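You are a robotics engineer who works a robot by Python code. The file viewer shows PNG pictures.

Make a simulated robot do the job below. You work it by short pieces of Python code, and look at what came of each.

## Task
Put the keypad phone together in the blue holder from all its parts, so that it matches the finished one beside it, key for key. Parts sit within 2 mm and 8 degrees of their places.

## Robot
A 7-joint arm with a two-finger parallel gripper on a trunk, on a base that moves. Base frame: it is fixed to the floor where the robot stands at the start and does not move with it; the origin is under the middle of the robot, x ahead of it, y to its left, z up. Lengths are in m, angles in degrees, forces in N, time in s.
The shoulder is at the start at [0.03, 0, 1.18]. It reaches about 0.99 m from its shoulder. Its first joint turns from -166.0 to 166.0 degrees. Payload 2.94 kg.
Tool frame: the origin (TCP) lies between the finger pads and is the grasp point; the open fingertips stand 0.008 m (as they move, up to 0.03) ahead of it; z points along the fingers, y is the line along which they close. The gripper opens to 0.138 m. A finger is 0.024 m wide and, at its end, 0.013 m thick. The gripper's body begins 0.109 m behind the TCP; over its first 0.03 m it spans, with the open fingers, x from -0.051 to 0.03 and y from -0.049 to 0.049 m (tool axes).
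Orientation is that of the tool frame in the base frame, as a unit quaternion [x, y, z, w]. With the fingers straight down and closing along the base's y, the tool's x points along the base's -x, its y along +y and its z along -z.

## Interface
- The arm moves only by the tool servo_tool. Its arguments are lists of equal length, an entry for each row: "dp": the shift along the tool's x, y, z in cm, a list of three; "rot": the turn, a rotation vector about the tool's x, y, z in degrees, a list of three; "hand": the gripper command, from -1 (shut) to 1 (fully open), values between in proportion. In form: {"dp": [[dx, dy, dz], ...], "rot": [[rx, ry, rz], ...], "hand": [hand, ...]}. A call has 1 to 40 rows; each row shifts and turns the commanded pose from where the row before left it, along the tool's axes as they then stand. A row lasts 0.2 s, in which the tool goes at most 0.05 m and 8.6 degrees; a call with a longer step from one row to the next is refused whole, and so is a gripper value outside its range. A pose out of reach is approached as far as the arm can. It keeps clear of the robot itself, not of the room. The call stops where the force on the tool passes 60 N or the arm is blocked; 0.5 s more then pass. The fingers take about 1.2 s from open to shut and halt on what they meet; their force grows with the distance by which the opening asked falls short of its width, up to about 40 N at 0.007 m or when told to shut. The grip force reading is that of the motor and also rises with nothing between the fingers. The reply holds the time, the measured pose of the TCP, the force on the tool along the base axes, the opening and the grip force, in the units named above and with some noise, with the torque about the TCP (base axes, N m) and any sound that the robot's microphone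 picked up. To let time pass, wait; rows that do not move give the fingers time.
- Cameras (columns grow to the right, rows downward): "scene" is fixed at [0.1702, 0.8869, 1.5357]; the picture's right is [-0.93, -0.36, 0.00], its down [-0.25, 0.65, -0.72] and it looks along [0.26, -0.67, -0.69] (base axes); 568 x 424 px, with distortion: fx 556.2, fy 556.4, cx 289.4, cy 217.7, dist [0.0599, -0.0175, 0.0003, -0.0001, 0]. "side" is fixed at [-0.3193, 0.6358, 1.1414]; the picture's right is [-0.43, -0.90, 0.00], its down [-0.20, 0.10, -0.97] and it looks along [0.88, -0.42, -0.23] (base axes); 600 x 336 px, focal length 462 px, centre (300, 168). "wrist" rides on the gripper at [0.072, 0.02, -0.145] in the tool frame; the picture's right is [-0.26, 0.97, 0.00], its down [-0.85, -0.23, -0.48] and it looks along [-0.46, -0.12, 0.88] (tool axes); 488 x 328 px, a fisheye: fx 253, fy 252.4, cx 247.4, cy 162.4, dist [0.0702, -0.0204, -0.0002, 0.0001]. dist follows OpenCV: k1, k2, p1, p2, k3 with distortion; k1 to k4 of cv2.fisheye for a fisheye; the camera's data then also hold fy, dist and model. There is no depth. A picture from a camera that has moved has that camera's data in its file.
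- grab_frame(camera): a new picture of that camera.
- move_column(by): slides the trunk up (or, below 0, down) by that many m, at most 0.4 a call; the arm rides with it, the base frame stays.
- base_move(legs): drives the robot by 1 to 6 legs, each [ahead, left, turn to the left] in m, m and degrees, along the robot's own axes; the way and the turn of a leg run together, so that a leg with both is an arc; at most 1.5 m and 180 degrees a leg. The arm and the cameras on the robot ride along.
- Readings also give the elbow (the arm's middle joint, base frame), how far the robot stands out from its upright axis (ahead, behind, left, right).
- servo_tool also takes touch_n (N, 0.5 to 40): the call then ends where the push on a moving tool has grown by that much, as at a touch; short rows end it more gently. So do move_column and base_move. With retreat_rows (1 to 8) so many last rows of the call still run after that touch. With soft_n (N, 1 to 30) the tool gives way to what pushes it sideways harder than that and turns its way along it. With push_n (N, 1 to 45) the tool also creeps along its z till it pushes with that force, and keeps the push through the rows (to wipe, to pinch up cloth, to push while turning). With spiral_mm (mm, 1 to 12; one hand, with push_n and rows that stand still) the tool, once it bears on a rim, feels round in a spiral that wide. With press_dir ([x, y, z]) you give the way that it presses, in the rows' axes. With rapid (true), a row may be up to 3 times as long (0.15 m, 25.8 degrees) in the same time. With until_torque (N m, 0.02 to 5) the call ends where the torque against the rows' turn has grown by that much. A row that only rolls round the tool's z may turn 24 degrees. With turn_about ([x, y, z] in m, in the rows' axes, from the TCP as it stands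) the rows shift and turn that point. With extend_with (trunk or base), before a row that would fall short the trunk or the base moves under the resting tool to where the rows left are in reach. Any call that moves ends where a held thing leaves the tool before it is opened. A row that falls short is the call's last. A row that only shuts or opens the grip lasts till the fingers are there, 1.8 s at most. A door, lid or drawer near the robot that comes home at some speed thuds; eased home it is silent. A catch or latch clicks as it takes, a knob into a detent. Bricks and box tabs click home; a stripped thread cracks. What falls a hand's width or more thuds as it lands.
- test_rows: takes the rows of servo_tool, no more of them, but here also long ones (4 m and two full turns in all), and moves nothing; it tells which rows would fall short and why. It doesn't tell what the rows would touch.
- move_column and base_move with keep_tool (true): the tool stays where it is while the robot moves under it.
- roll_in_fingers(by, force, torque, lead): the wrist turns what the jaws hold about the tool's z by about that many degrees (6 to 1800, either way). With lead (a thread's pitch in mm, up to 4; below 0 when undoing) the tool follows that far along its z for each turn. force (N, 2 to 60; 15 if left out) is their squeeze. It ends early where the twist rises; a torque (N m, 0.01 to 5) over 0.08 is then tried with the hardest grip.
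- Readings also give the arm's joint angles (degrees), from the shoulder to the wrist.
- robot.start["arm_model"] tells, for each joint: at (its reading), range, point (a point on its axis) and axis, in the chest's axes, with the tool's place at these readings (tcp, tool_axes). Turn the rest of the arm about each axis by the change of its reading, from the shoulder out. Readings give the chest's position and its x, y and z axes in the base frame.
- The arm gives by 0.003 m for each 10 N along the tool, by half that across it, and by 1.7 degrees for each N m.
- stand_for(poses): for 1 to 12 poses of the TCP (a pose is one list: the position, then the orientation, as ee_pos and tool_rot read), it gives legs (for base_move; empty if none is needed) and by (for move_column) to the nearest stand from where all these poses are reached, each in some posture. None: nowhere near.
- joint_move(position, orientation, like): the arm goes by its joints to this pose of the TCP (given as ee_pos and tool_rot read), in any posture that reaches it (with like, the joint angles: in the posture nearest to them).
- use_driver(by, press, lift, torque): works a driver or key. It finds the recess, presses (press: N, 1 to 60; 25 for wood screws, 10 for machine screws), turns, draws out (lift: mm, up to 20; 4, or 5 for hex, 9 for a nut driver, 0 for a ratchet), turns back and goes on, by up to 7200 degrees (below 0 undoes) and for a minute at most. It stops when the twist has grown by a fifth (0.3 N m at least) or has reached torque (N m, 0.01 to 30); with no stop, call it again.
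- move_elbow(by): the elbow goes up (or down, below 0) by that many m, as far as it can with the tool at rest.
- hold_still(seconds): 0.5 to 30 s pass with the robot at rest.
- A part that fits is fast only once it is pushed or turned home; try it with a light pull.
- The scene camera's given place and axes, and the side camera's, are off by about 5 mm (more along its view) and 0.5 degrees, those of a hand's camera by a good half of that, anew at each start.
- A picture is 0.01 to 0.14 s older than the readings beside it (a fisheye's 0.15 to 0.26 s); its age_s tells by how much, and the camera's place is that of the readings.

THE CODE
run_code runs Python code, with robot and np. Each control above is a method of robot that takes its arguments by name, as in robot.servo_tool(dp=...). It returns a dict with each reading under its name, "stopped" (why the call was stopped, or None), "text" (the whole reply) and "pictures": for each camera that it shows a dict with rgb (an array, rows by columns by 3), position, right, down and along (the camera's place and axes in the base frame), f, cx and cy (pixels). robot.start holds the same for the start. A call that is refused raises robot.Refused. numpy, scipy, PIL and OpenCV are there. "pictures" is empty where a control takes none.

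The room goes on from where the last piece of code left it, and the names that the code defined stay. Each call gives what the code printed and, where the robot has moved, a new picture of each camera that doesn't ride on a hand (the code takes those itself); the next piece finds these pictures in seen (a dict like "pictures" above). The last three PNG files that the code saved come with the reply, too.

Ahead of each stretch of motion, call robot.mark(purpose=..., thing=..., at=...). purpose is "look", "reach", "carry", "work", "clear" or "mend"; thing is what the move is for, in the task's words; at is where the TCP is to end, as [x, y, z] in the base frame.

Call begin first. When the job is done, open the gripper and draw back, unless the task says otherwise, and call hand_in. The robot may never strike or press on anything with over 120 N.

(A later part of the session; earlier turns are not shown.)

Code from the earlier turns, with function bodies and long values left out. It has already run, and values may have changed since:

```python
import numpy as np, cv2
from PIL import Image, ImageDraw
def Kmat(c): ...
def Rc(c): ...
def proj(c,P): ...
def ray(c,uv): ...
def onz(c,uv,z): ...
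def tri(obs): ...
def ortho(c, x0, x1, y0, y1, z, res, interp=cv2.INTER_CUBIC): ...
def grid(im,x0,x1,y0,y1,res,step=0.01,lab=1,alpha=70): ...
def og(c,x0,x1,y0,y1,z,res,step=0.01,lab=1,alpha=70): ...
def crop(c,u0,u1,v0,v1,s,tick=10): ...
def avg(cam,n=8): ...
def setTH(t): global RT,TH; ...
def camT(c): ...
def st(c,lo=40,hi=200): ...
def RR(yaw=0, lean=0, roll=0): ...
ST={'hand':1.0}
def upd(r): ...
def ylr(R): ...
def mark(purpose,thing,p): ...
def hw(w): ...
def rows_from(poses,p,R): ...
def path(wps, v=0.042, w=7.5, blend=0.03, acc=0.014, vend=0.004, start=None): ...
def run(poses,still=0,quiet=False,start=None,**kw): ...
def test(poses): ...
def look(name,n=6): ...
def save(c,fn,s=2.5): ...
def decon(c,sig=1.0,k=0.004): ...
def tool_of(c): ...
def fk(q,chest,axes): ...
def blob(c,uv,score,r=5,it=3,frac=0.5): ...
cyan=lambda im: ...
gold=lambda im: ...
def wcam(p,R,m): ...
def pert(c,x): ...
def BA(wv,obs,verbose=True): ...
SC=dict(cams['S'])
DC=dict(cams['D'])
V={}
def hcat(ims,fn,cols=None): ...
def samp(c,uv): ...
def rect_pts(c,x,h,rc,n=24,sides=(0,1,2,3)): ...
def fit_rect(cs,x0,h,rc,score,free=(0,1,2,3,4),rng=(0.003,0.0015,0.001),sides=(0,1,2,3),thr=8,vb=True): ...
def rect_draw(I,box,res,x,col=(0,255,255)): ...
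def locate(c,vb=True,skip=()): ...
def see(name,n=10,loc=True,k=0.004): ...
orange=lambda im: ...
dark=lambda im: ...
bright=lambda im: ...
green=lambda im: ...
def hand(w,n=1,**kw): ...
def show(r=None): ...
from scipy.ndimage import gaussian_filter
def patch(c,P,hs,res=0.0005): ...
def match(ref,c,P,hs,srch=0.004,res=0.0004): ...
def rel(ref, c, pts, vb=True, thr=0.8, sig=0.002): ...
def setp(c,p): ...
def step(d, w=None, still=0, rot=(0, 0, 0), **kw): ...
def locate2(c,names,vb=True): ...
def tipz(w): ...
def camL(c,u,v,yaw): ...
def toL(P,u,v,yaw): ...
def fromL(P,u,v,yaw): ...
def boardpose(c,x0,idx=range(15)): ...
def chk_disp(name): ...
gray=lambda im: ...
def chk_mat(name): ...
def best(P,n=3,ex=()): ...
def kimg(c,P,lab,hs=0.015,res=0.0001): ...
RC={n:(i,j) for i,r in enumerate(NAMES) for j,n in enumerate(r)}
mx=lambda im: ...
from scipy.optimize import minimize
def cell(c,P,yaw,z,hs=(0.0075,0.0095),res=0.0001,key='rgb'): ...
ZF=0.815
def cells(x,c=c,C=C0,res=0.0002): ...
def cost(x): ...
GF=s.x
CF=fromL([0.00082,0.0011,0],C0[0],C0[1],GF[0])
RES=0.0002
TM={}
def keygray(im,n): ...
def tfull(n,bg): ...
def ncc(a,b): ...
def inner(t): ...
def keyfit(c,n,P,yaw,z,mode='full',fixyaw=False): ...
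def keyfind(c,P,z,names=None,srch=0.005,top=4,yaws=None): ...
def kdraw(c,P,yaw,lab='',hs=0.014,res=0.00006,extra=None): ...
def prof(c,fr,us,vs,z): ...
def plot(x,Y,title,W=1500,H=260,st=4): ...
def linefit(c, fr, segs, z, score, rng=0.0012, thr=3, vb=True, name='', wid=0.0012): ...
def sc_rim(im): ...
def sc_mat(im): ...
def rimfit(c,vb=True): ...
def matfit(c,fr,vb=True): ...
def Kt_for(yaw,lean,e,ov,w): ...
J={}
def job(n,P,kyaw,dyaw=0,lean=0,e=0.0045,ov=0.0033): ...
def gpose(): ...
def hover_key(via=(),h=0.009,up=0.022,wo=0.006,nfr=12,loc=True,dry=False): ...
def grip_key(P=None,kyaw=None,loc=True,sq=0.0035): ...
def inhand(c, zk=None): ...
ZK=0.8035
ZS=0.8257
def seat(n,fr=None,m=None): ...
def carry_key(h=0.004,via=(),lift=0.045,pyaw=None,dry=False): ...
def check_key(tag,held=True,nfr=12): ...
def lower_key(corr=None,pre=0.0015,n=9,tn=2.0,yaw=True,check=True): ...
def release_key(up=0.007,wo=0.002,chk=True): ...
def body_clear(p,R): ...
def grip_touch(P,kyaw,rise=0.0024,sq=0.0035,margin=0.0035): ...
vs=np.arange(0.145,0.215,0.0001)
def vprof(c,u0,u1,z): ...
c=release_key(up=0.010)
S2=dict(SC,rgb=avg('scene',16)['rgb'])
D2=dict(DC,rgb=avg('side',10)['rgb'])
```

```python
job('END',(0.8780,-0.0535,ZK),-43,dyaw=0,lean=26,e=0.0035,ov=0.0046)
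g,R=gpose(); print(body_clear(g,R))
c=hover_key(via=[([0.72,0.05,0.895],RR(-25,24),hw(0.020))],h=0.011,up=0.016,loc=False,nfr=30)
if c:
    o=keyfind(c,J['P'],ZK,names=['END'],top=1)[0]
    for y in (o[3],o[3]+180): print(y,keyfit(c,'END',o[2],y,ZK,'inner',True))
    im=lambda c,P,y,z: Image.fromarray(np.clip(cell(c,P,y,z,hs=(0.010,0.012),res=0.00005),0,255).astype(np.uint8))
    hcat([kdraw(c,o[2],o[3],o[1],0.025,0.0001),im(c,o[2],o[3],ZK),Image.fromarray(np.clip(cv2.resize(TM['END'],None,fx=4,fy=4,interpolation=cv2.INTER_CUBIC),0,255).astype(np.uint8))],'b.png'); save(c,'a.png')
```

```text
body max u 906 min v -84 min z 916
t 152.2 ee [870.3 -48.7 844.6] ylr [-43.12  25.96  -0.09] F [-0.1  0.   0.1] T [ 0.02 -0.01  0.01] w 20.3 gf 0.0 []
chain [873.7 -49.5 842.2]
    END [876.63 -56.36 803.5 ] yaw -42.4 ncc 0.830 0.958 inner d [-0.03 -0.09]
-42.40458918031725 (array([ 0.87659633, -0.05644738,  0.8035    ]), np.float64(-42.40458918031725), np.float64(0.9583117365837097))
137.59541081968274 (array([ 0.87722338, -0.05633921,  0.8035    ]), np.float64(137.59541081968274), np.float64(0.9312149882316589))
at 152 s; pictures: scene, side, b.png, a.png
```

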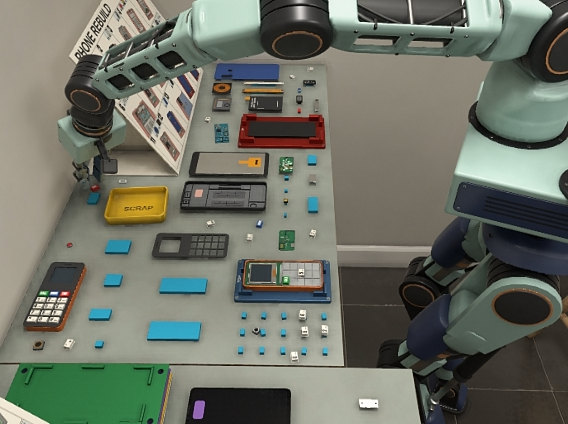

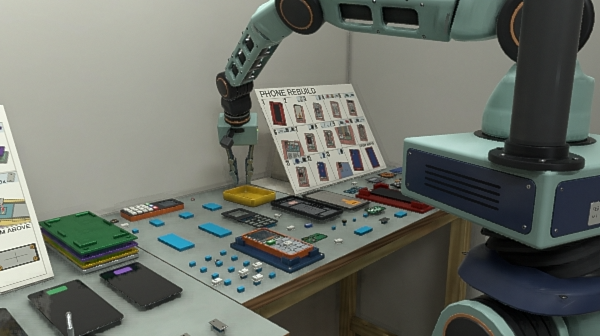

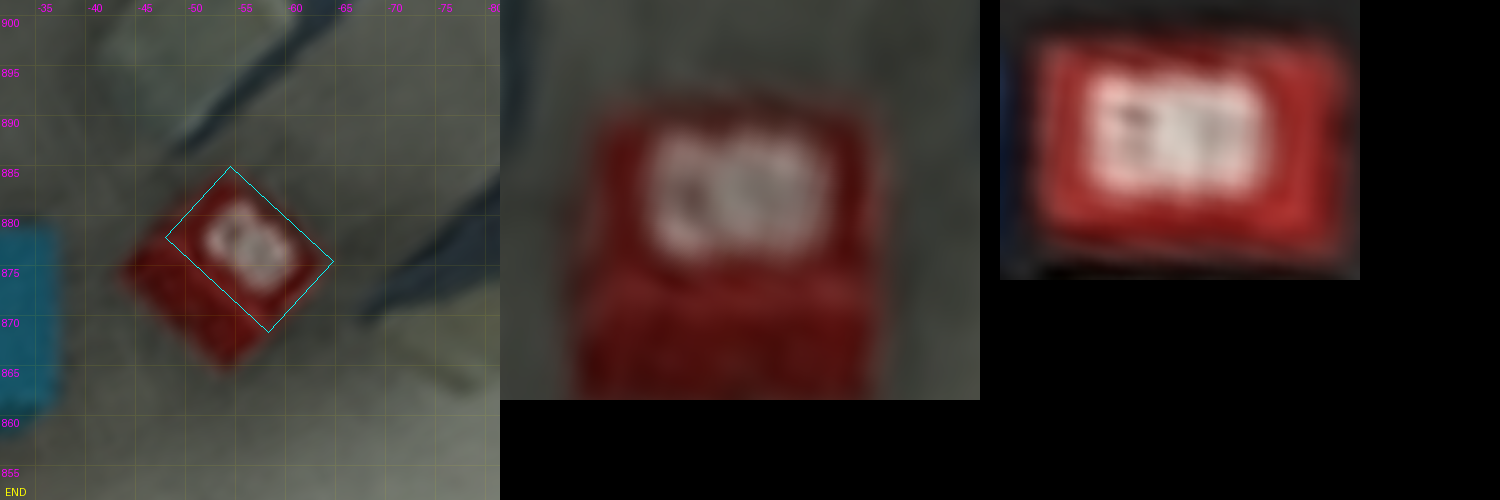

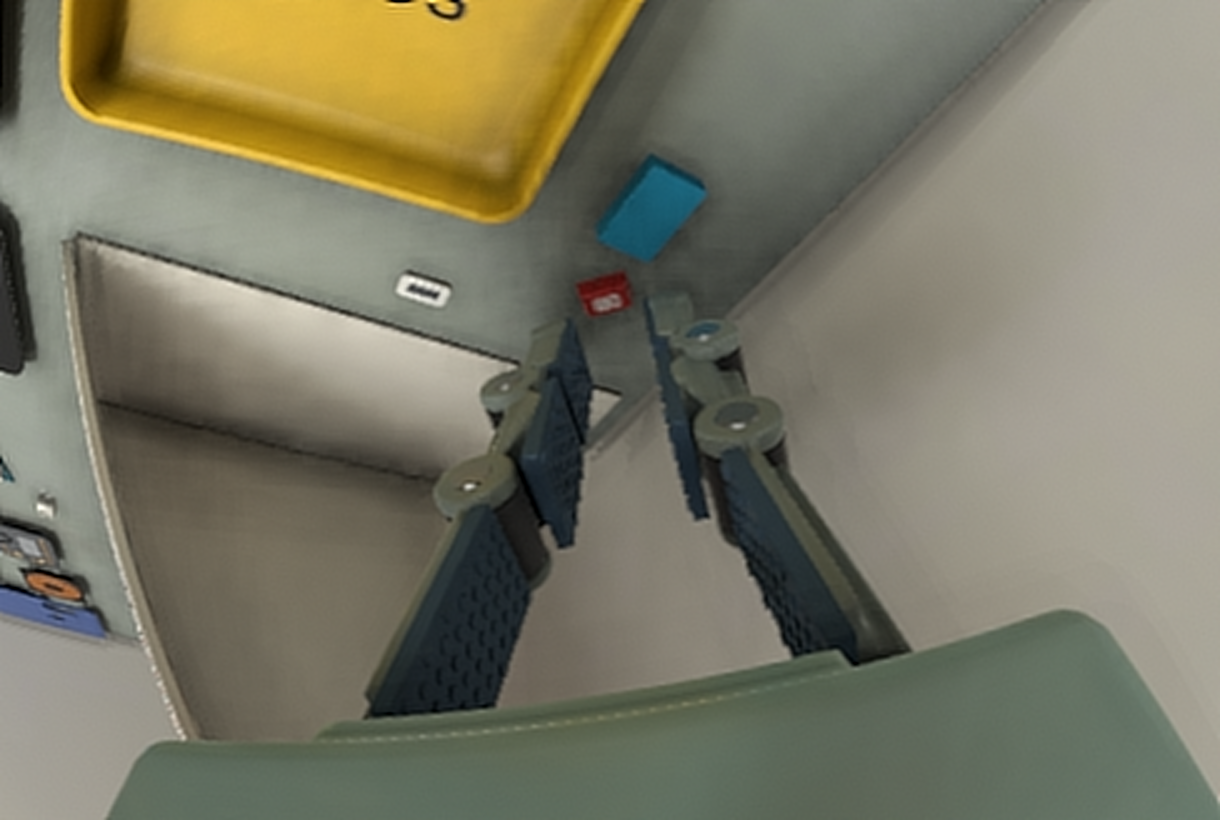

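```python
p=c['tp'].copy(); p[2]=0.843; setp(c,p); ST['p']=p
Q,y,s=keyfit(c,'END',(0.8754,-0.0552),-42.5,ZK); print(Q,y)
c=grip_touch(Q,-43,rise=0.0014)
K,Q,yaw=inhand(c,ZK)
hcat([kdraw(V['END_t'],Q,yaw,'',0.02,0.00006),kdraw(c,Q,yaw,'',0.02,0.00006)],'b.png')
for cc in (V['END_t'],c):
    for y in (yaw,yaw+180): print(round(y),keyfit(cc,'END',Q,y,ZK,'inner',True)[2])
hcat([im(V['END_t'],Q,yaw,ZK),im(c,Q,yaw,ZK)],'c.png')
```

```text
[ 0.87565605 -0.0551329   0.8035    ] -42.60214732580842
t 154.6 ee [874.  -50.1 832.5] ylr [-43.12  25.96  -0.09] F [-1.3 -0.1 -0.5] T [-0.   -0.01  0.03] w 20.3 gf 0.0 ['stopped in row 5: the force on the tool changed by as much as was asked; the commanded pose now lies on the ro']
touch: ee z 832.5 model z 830.2
remaining [-1.11 -0.22  0.96] yaw -39.3 ncc 0.79 0.95
t 155.1 ee [871.8 -49.  831.7] ylr [-43.12  25.96  -0.09] F [-0.2 -0.2  0.1] T [ 0.05 -0.02  0.02] w 20.3 gf 0.0 []
t 155.9 ee [871.8 -48.8 831.6] ylr [-43.12  25.96  -0.09] F [-0.1  0.2  0.2] T [-0.02  0.02 -0.03] w 13.6 gf 17.0 []
t 156.4 ee [871.8 -48.8 831.6] ylr [-43.12  25.96  -0.09] F [-0.1 -0.3  0.3] T [0.02 0.03 0.01] w 13.6 gf 16.6 []
in hand [ 6.33 -0.14 27.73] planned [ 6.84 -0.   27.47] full-fit d [-0.06 -0.05] dyaw 1.5 ncc 0.75 0.91
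-43 0.950627326965332
137 0.9269354343414307
-43 0.9110817313194275
137 0.8812060952186584
at 156 s; pictures: scene, side, b.png, c.png
```

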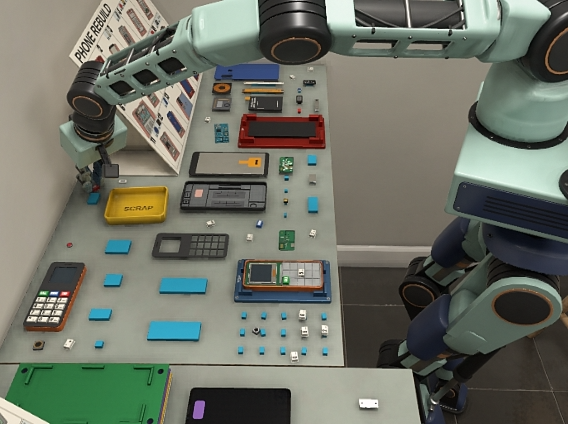

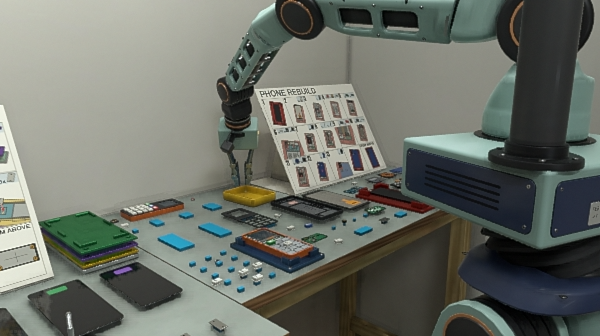

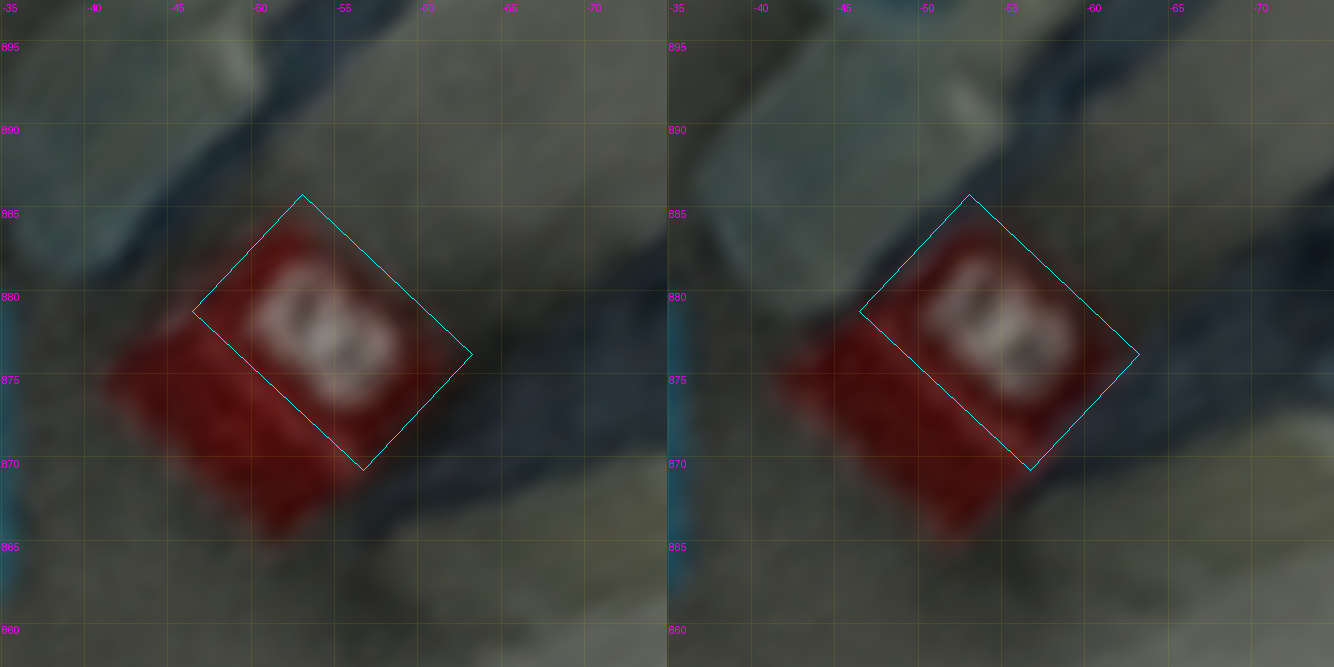

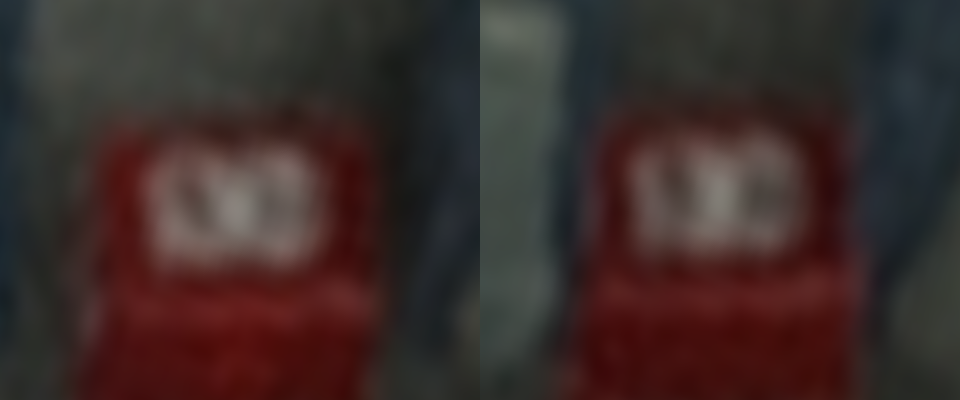

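```python
J['Kt']=K
def symcell(c,P,yaw,z,n):
    ch={'END':lambda a:a[...,1],'MENU':lambda a:a[...,0],'CALL':lambda a:a[...,0]}[n]; hw_={'END':0.0052,'MENU':0.0066,'CALL':0.006}[n]
    g=lambda x: gaussian_filter(ch(cell(c,(P[0]+x[0]*1e-3,P[1]+x[1]*1e-3),yaw,z,hs=(0.0038,hw_),res=0.0001)),1.0)
    s=minimize(lambda x:-ncc(g(x)[...,None],g(x)[::-1,::-1,None]),[0,0],method='Nelder-Mead',options=dict(initial_simplex=[[0,0],[.3,0],[0,.3]],xatol=.005))
    a=g(s.x); a=(a-a.min())/(np.percentile(a,95)-a.min()); return a
def refcells(n):
    i,j=RC[n]; P=fromL([-(i-2)*GF[1]*1e-3,-(j-1)*GF[2]*1e-3,0],CF[0],CF[1],GF[0]); out=[]
    for k in ('ph0','ba0','ba1','di0','di1','ma0','ma1','5_h','5_t','5_g'):
        uv=proj(V[k],np.r_[P[:2],ZF])[0]
        if not(10<uv[0]<478 and 10<uv[1]<255): continue
        T=inner(TM[n]).astype(np.float32); m=cv2.matchTemplate(cell(V[k],P,GF[0],ZF,hs=(0.008,0.0102),res=RES).astype(np.float32),T,cv2.TM_CCOEFF_NORMED); a,b=np.unravel_index(m.argmax(),m.shape)
        if m.max()<0.88: continue
        Q=fromL([0.004-a*RES,0.004-b*RES,0],P[0],P[1],GF[0]); out.append((k,symcell(V[k],Q,GF[0],ZF,n)))
    return out
def updown(n,obs):
    ref=refcells(n); an=lambda a:(a-a[::-1,::-1])[...,None]; M=np.mean([a for _,a in ref],0)
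    print('refs among themselves',[(k,round(ncc(an(a),an((M*len(ref)-a))),2)) for k,a in ref])
    ob=[(k,symcell(V[k],P,y,z,n)) for k,P,y,z in obs]; print('observed',[(k,round(ncc(an(a),an(M)),2)) for k,a in ob]); O=np.mean([a for _,a in ob],0); print('mean',round(ncc(an(O),an(M)),2))
    f=lambda a: Image.fromarray(np.clip(cv2.resize(a,None,fx=4,fy=4,interpolation=cv2.INTER_CUBIC)*230,0,255).astype(np.uint8)).convert('RGB')
    hcat([f(M),f(O),f(O[::-1,::-1].copy())],'c.png')
obs=[]
for k in ('5_t','5_g','END_h','END_t','END_g'):
    Q0=keyfind(V[k],(0.8775,-0.054),ZK,names=['END'],top=0,yaws=[-42])[0][2]; obs.append((k,keyfit(V[k],'END',Q0,-42,ZK,'inner',True)[0],-42,ZK))
updown('END',obs)
carry_key(via=[([0.76,0.03,0.895],RR(-30,26))],lift=0.04,dry=True)
```

```text
refs among themselves [('ph0', 0.49), ('ma0', 0.58), ('ma1', 0.69)]
observed [('5_t', 0.58), ('5_g', 0.56), ('END_h', 0.47), ('END_t', 0.25), ('END_g', 0.17)]
mean 0.58
15 every row is in reach
at 156 s; pictures: scene, side, c.png
```

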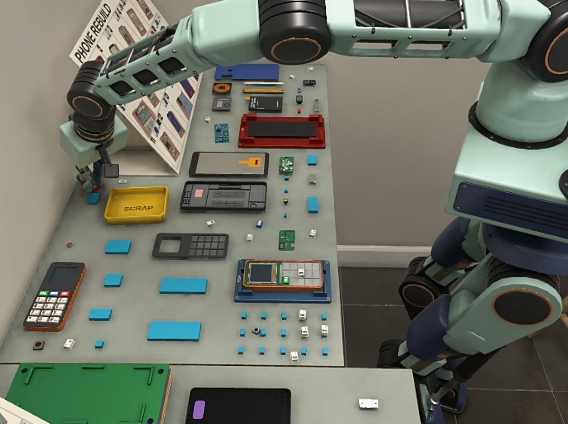

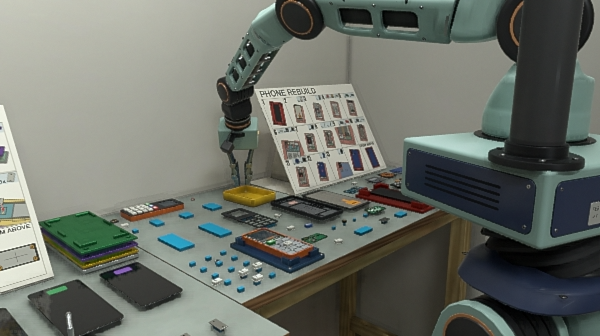

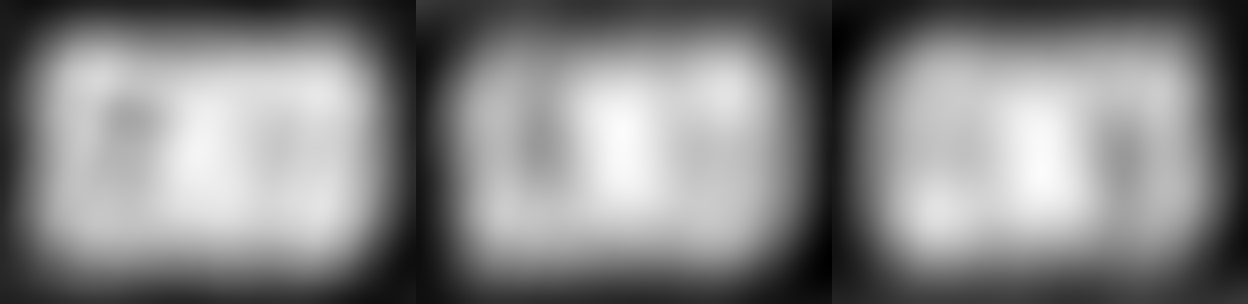

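```python
c=carry_key(via=[([0.76,0.03,0.895],RR(-30,26))],lift=0.04)
if c: save(c,'a.png')
```

```text
t 160.1 ee [480.8 161.3 858. ] ylr [ 0.38 26.12  0.15] F [ 0.2  0.1 -0.5] T [0.04 0.   0.  ] w 13.6 gf 16.7 []
locate n 11 tool [480.84 160.26 856.5 ] -ee [ 0.05 -1.06 -1.5 ] ylr [ 0.38 25.99 -0.06] medres 0.07
rim [4.9328e+02 1.7881e+02 2.6000e-01] n [(5, 0.05), (23, 0.15)]
mat [ 4.6315e+02  1.7841e+02 -3.4000e-01] n [(8, 0.12), (4, 0.08)]
   mat in rim [-30.13  -0.26] -0.6
in hand [ 6.37 -0.43 27.71] planned [ 6.33 -0.14 27.73] full-fit d [-0.12  0.06] dyaw -0.4 ncc 0.69 0.88
   key - seat (by mat) [-0.95 -1.42  3.1 ] (by rim) [-1.36 -1.55  3.1 ] yaw 0.72
at 160 s; pictures: scene, side, b.png, a.png
```

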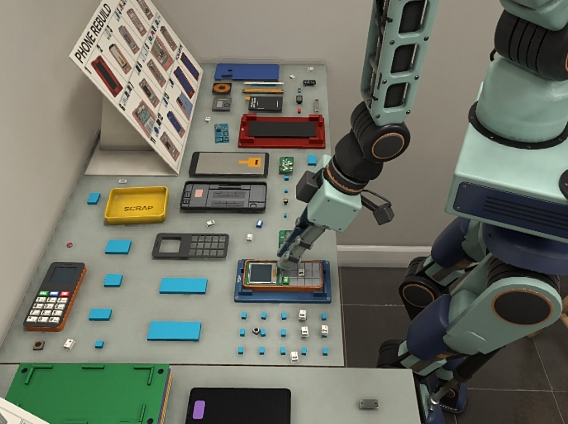

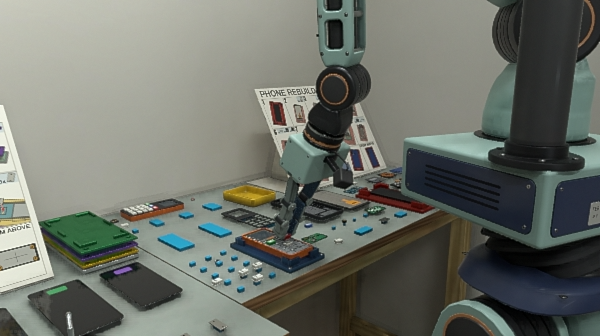

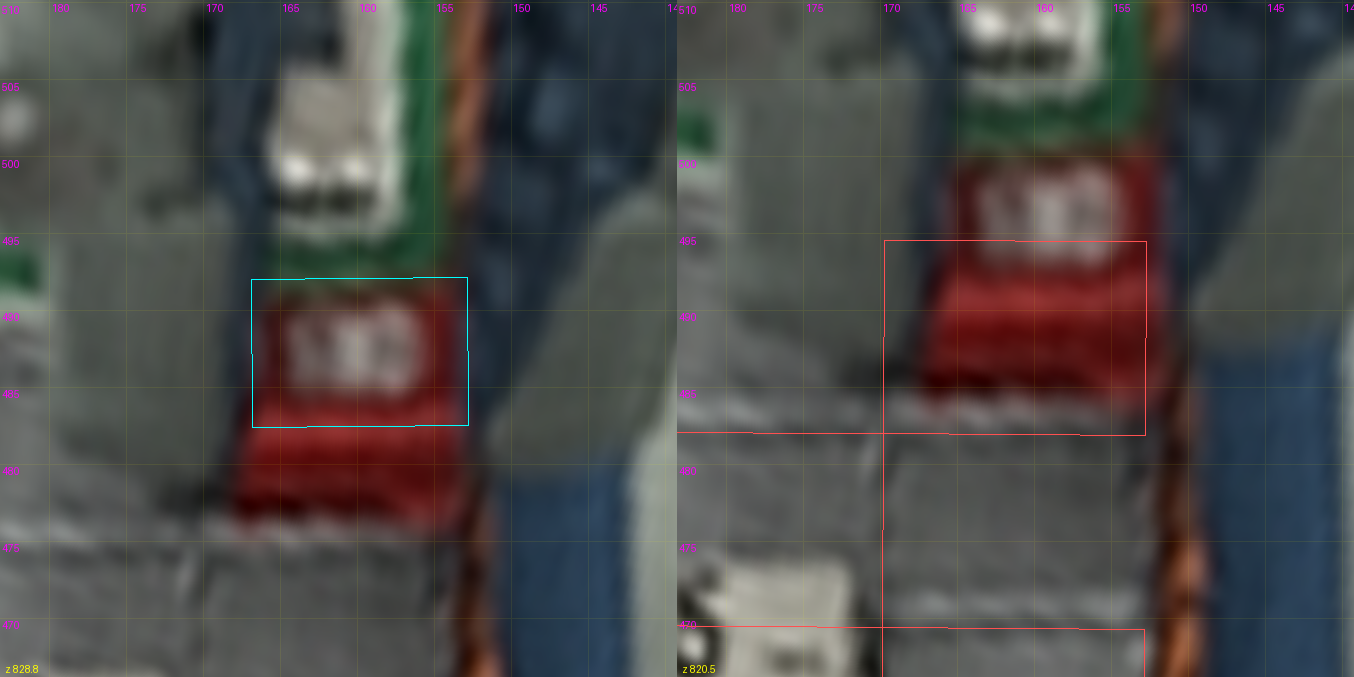

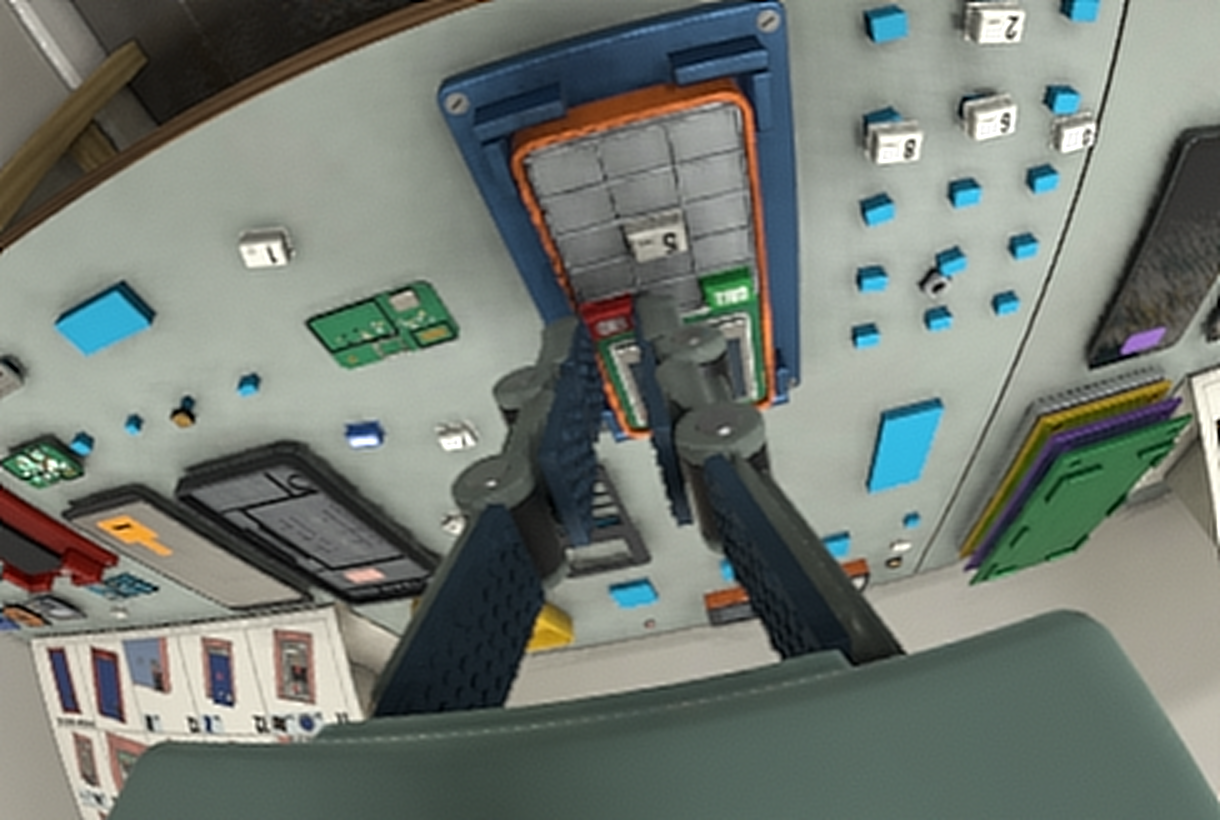

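```python
PLACED=['CALL','5']
def refs(c,names=None,f=None,vb=True):
    f=rimfit(c,False) if f is None else f; out={}
    for n in names or PLACED:
        S,y=seat(n,f); best=None
        T=inner(TM[n]).astype(np.float32); m=cv2.matchTemplate(cell(c,S,y,ZS,hs=(0.006,0.0082),res=RES).astype(np.float32),T,cv2.TM_CCOEFF_NORMED); a,b=np.unravel_index(m.argmax(),m.shape)
        Q,_,s=keyfit(c,n,fromL([0.002-a*RES,0.002-b*RES,0],S[0],S[1],y),y,ZS,'inner',True); d=Q-c['position']
        out[n]=((Q-S)[:2],s,d[:2]/-d[2])
    if vb: print('   refs',{n:(tuple(float(x) for x in (v[0]*1000).round(2)),round(float(v[1]),2)) for n,v in out.items() if v[1]>0.7})
    return out
for k in ('CALL_r','5_r','END_p'): print(k,refs(V[k]))
```

```text
refs {'CALL': ((0.28, -0.59), 0.94)}
CALL_r {'CALL': (array([ 0.00028074, -0.00058681]), np.float64(0.9417027235031128), array([ 0.34745724, -0.10549058])), '5': (array([0.00233826, 0.00011005]), np.float64(0.18644829094409943), array([ 0.21786259, -0.19796077]))}
   refs {'5': ((0.08, 1.15), 0.86)}
5_r {'CALL': (array([ 0.00067671, -0.00205545]), np.float64(0.3725939393043518), array([0.28334387, 0.83296068])), '5': (array([7.88126775e-05, 1.14724299e-03]), np.float64(0.8621442317962646), array([0.11574548, 0.74169291]))}
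   refs {'CALL': ((1.37, 0.31), 0.96), '5': ((1.3, 0.45), 0.9)}
END_p {'CALL': (array([0.00137309, 0.00031387]), np.float64(0.9633080363273621), array([1.03814482, 0.13493413])), '5': (array([0.00129855, 0.00044697]), np.float64(0.8991453051567078), array([0.84361673, 0.00361415]))}
at 160 s; pictures: none, as the robot has not moved
```

```python
step([[0.0016,0.0011,0],[0.0007,0.0005,-0.0003]])
r=step([[0,0,-0.0008]]*8,touch_n=2)
c=check_key('_d'); refs(c)
og(c,0.472,0.502,0.145,0.212,0.8205,0.00005,0.005,1,30).save('c.png')
```

```text
t 160.8 ee [483.9 161.1 856.7] ylr [ 0.38 26.12  0.15] F [-0.3 -0.1 -0.3] T [-0.01  0.    0.  ] w 13.6 gf 16.9 []
t 162.3 ee [483.1 160.8 855.9] ylr [ 0.38 26.12  0.15] F [-0.2  0.8  1.4] T [-0.02  0.02  0.01] w 13.6 gf 17.1 ['stopped in row 5: the force on the tool changed by as much as was asked; the commanded pose now lies on the ro']
locate n 11 tool [483.22 161.05 854.96] -ee [ 0.07  0.29 -0.94] ylr [ 0.37 26.06 -0.03] medres 0.09
rim [4.9322e+02 1.7876e+02 1.9000e-01] n [(5, 0.06), (21, 0.15)]
mat [ 4.6312e+02  1.7848e+02 -2.1000e-01] n [(8, 0.05), (2, 0.03)]
   mat in rim [-30.1   -0.18] -0.4
in hand [ 6.34 -0.41 27.72] planned [ 6.33 -0.14 27.73] full-fit d [-0.23  0.04] dyaw 1.5 ncc 0.68 0.88
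   key - seat (by mat) [ 1.49 -0.73  1.56] (by rim) [ 1.17 -0.68  1.56] yaw 0.58
   refs {'CALL': ((1.32, 0.18), 0.97), '5': ((1.11, 0.43), 0.93)}
at 162 s; pictures: scene, side, b.png, c.png
```

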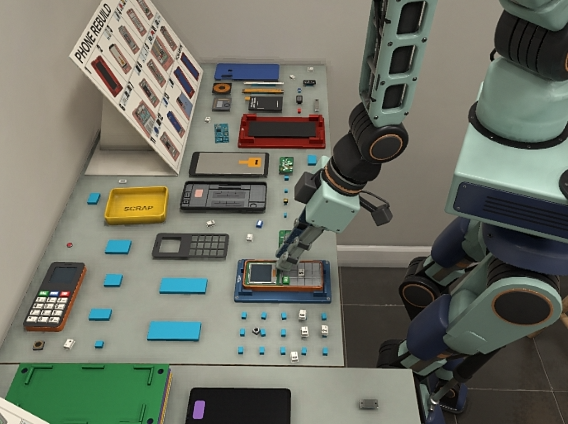

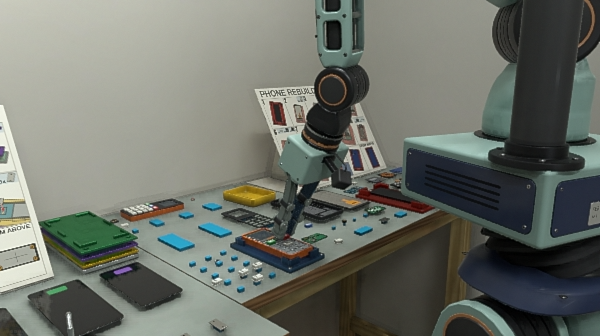

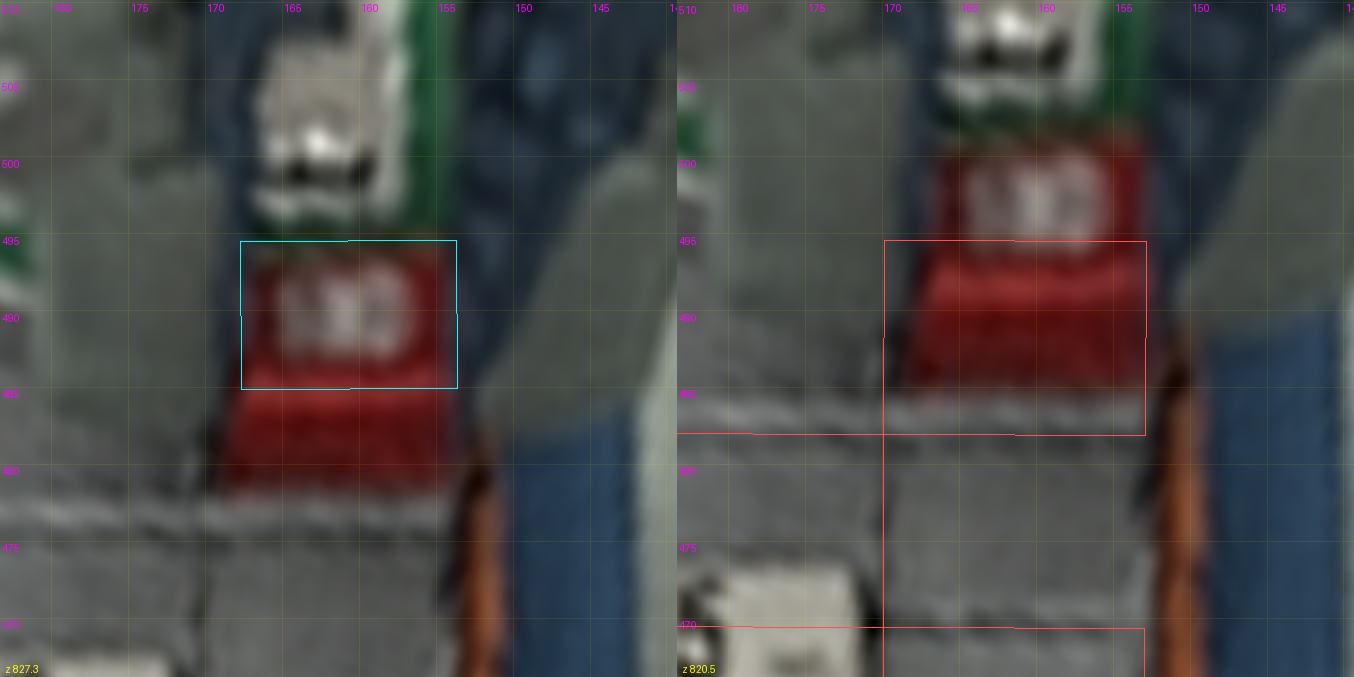

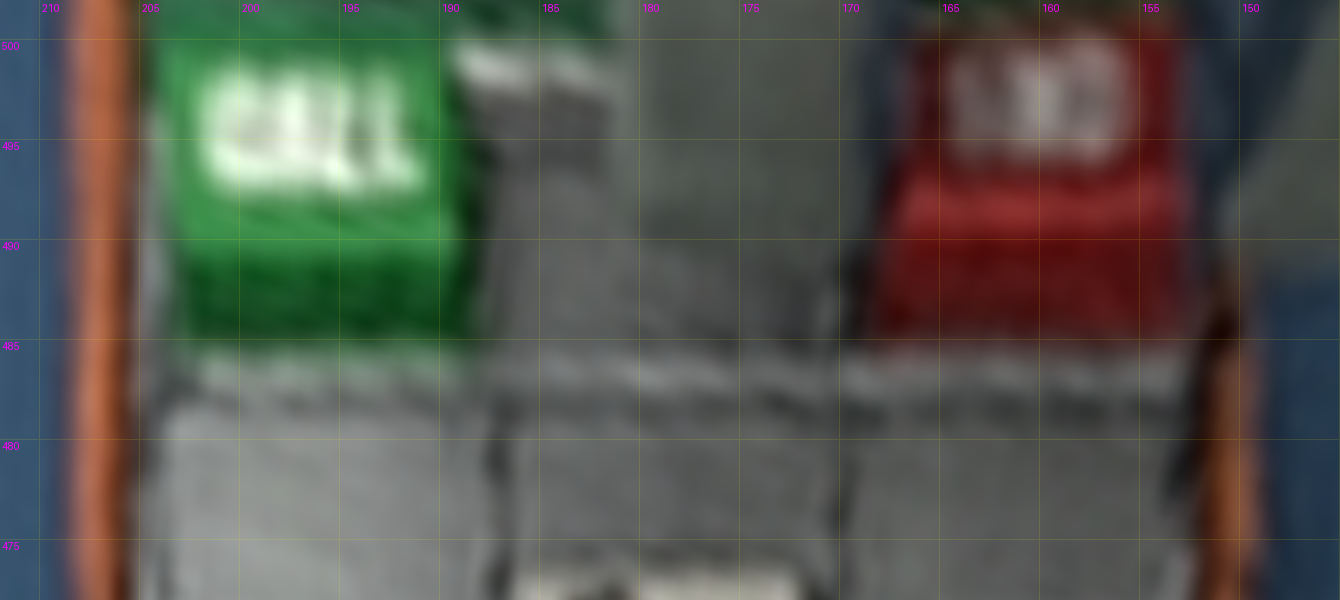

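```python
def trim(du,dv,up=0.0006):
    step([[du*.5,dv*.5,up],[du*.5,dv*.5,0],[0,0,-up-0.0002]],still=3)
    c=check_key('_d'); refs(c); return c
c=trim(0.0002,0.0008)
```

```text
t 163.6 ee [482.9 161.4 855.7] ylr [ 0.38 26.12  0.15] F [ 0.1  0.1 -0.2] T [-0.02  0.03 -0.01] w 13.6 gf 17.1 []
locate n 11 tool [483.07 161.66 854.73] -ee [ 0.22  0.26 -0.97] ylr [ 4.000e-01  2.599e+01 -1.000e-02] medres 0.07
rim [4.9327e+02 1.7864e+02 1.9000e-01] n [(5, 0.06), (21, 0.09)]
mat [ 4.6317e+02  1.7839e+02 -3.7000e-01] n [(9, 0.07), (2, 0.05)]
   mat in rim [-30.1   -0.15] -0.56
in hand [ 6.35 -0.41 27.72] planned [ 6.33 -0.14 27.73] full-fit d [-0.08  0.06] dyaw -1.8 ncc 0.70 0.88
   key - seat (by mat) [1.3  0.06 1.33] (by rim) [0.93 0.06 1.33] yaw 0.78
   refs {'CALL': ((1.29, 0.32), 0.97), '5': ((1.17, 0.45), 0.93)}
at 164 s; pictures: scene, side, b.png
```

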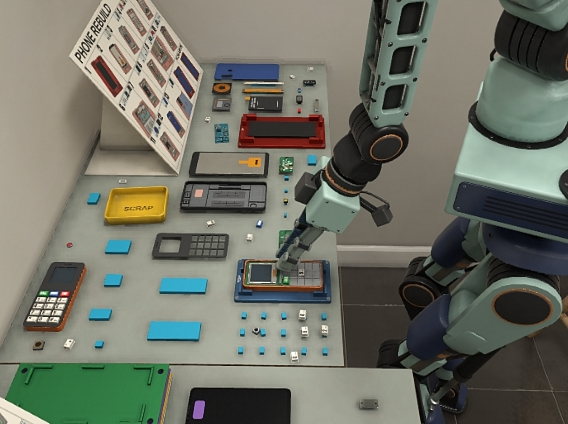

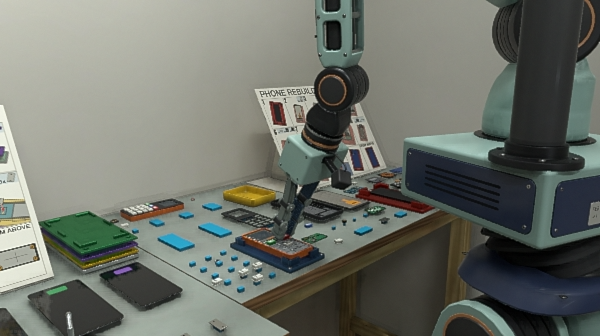

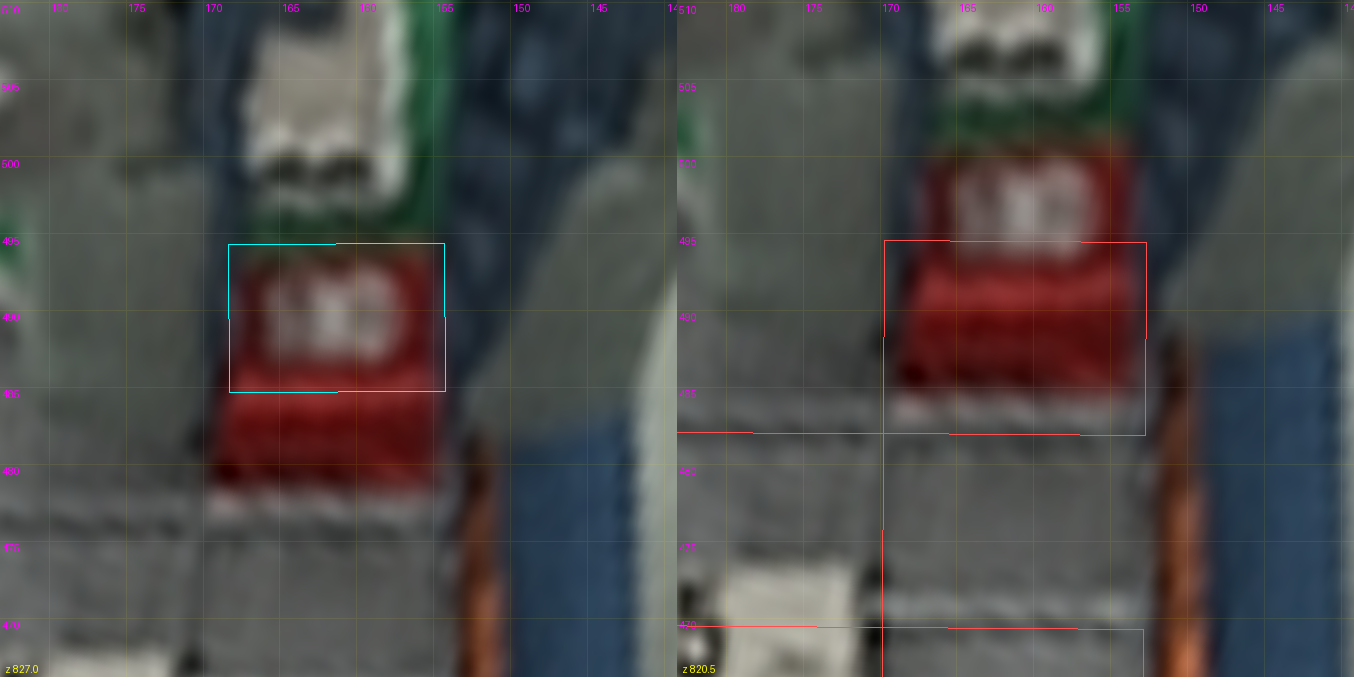

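```python
c=release_key(up=0.010); PLACED.append('END'); refs(c)
og(c,0.472,0.502,0.145,0.212,0.8205,0.00005,0.005,1,30).save('c.png')
```

```text
t 164.3 ee [483.  163.5 856.5] ylr [ 0.38 26.12  0.15] F [0.1 0.3 0.1] T [ 0.    0.01 -0.04] w 16.5 gf 0.2 []
t 165.4 ee [483.7 163.6 865.3] ylr [ 0.38 26.12  0.15] F [ 0.2 -0.1  0.4] T [-0.02  0.02  0.01] w 16.5 gf 0.1 []
locate n 11 tool [483.26 161.97 864.73] -ee [-0.43 -1.68 -0.57] ylr [ 0.45 26.03 -0.  ] medres 0.05
rim [4.9337e+02 1.7876e+02 3.4000e-01] n [(6, 0.05), (24, 0.09)]
mat [ 4.6327e+02  1.7837e+02 -4.0000e-02] n [(9, 0.1), (4, 0.04)]
   mat in rim [-30.1   -0.21] -0.38
   ncc 0.66 0.93
   key - seat (by mat) [1.27 0.14 0.  ] (by rim) [0.96 0.16 0.  ] yaw 1.37
   refs {'CALL': ((1.34, 0.25), 0.95), '5': ((1.1, 0.42), 0.94), 'END': ((0.96, 0.17), 0.93)}
at 165 s; pictures: scene, side, b.png, c.png
```

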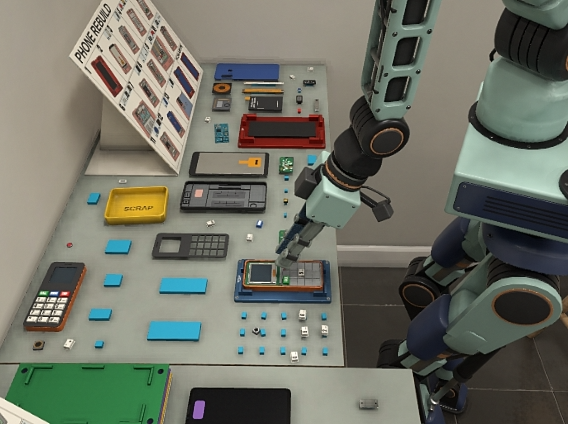

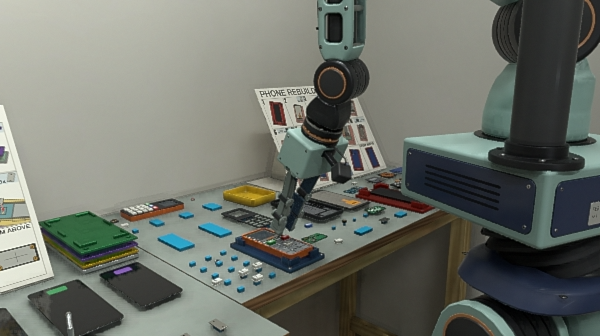

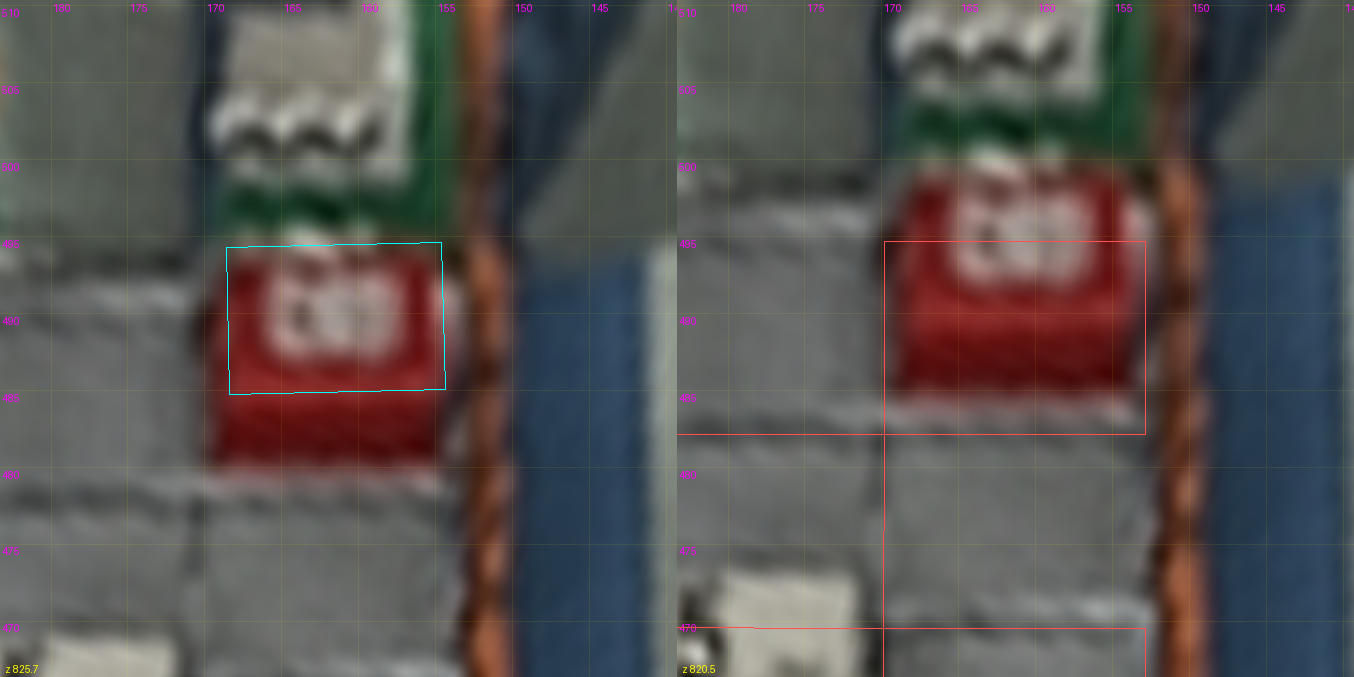

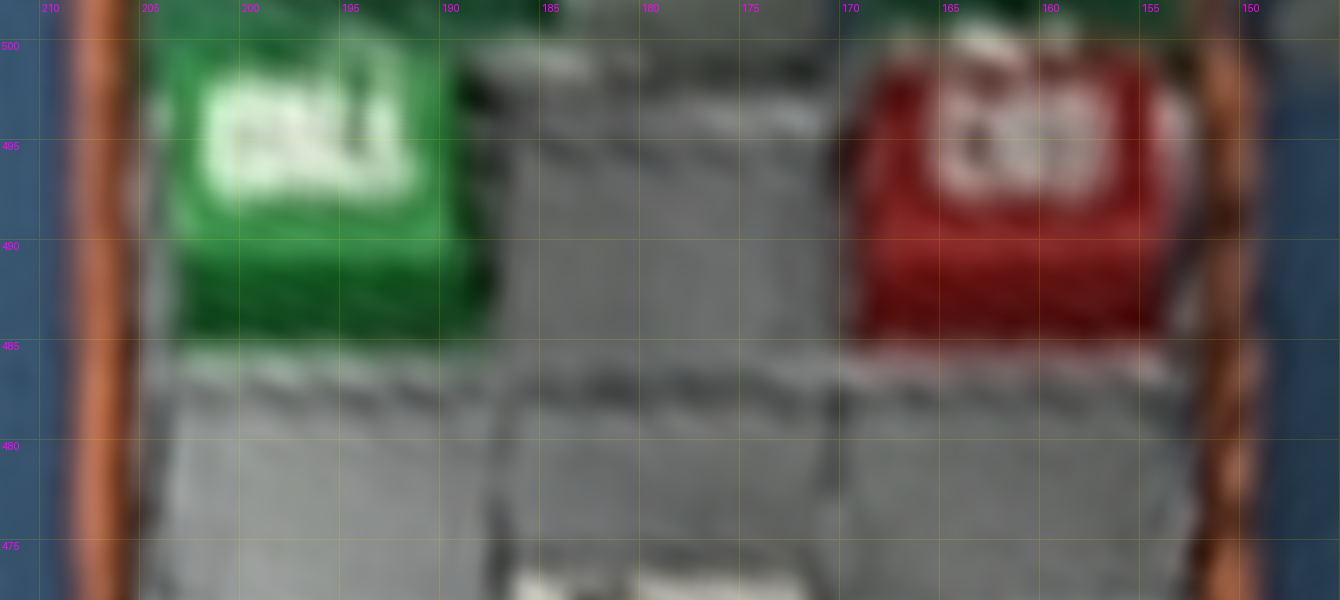

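```python
job('L',(0.444,-0.531,ZK),-90,dyaw=0,lean=24,e=0.0035,ov=0.0046); J['thing']='key at the right wall'
g,R=gpose(); print(body_clear(g,R))
c=hover_key(via=[([0.47,-0.25,0.90],RR(-62,24),hw(0.020))],h=0.011,up=0.018,loc=False,nfr=24)
if c:
    o=keyfind(c,(0.444,-0.539),ZK,top=4,srch=0.008)[0]
    o2=keyfind(c,(0.492,-0.498),ZK,top=4,srch=0.008)[0]
    hcat([kdraw(c,o[2],o[3],o[1],0.025,0.00007),kdraw(c,o2[2],o2[3],o2[1],0.025,0.00007)],'b.png'); save(c,'a.png')
```

```text
body max u 493 min v -528 min z 919
21 would fall short: row 2, 3, 4 (row 2: joint 4 at its end (1 is at the shoulder); short by 0.007 m and 1.0 degrees; another posture of the arm reaches the last pose; with extend_with the robot looks for a place from which the rows are in reach)
at 165 s; pictures: scene, side
```

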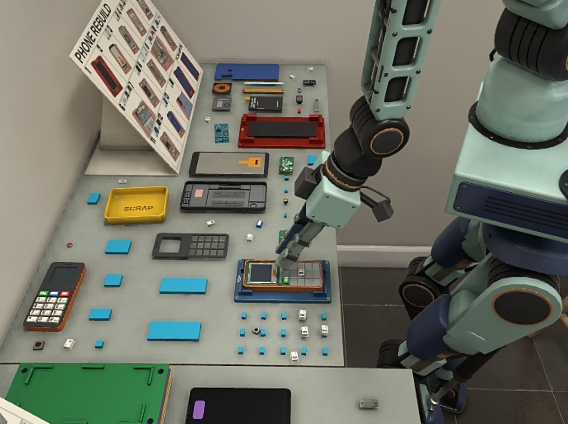

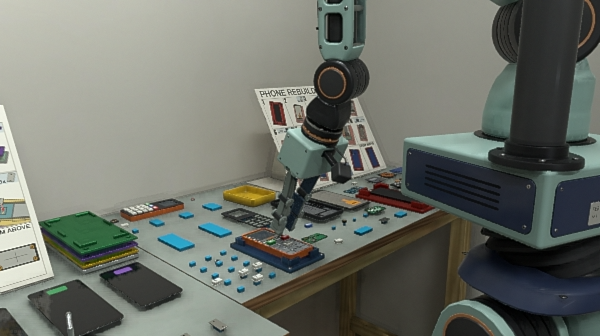

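```python
c=hover_key(via=[([0.53,0.03,0.90],RR(-18,17),hw(0.020)),([0.49,-0.28,0.90],RR(-68,22))],h=0.011,up=0.012,loc=False,nfr=24)
if c:
    o=keyfind(c,(0.444,-0.539),ZK,top=4,srch=0.008)[0]
    o2=keyfind(c,(0.492,-0.498),ZK,top=4,srch=0.008)[0]
    hcat([kdraw(c,o[2],o[3],o[1],0.025,0.00007),kdraw(c,o2[2],o2[3],o2[1],0.025,0.00007)],'b.png'); save(c,'a.png')
```

```text
t 170.3 ee [ 447.2 -524.9  840.4] ylr [-90.14  23.76   0.24] F [0.  0.1 0.1] T [0.05 0.01 0.  ] w 19.0 gf 0.1 []
chain [ 444.  -526.2  842.3]
    # [ 444.07 -537.06  803.5 ] yaw -93.2 ncc 0.603 0.821 inner d [-0.31 -0.75]
    MENU [ 447.81 -531.53  803.5 ] yaw 128.9 ncc 0.560 0.641 inner d [0.36 0.04]
    4 [ 444.06 -536.91  803.5 ] yaw -93.1 ncc 0.562 0.620 inner d [-0.43 -0.68]
    CALL [ 448.34 -530.9   803.5 ] yaw 133.4 ncc 0.533 0.642 inner d [0.31 0.13]
    3 [ 490.42 -495.45  803.5 ] yaw 39.0 ncc 0.870 0.958 inner d [-0.   -0.26]
    2 [ 490.54 -495.39  803.5 ] yaw 37.9 ncc 0.834 0.864 inner d [ 0.17 -0.28]
    8 [ 490.56 -495.48  803.5 ] yaw 38.4 ncc 0.826 0.868 inner d [ 0.11 -0.28]
    9 [ 490.5  -495.32  803.5 ] yaw 38.4 ncc 0.839 0.842 inner d [ 0.12 -0.18]
at 170 s; pictures: scene, side, b.png, a.png
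```

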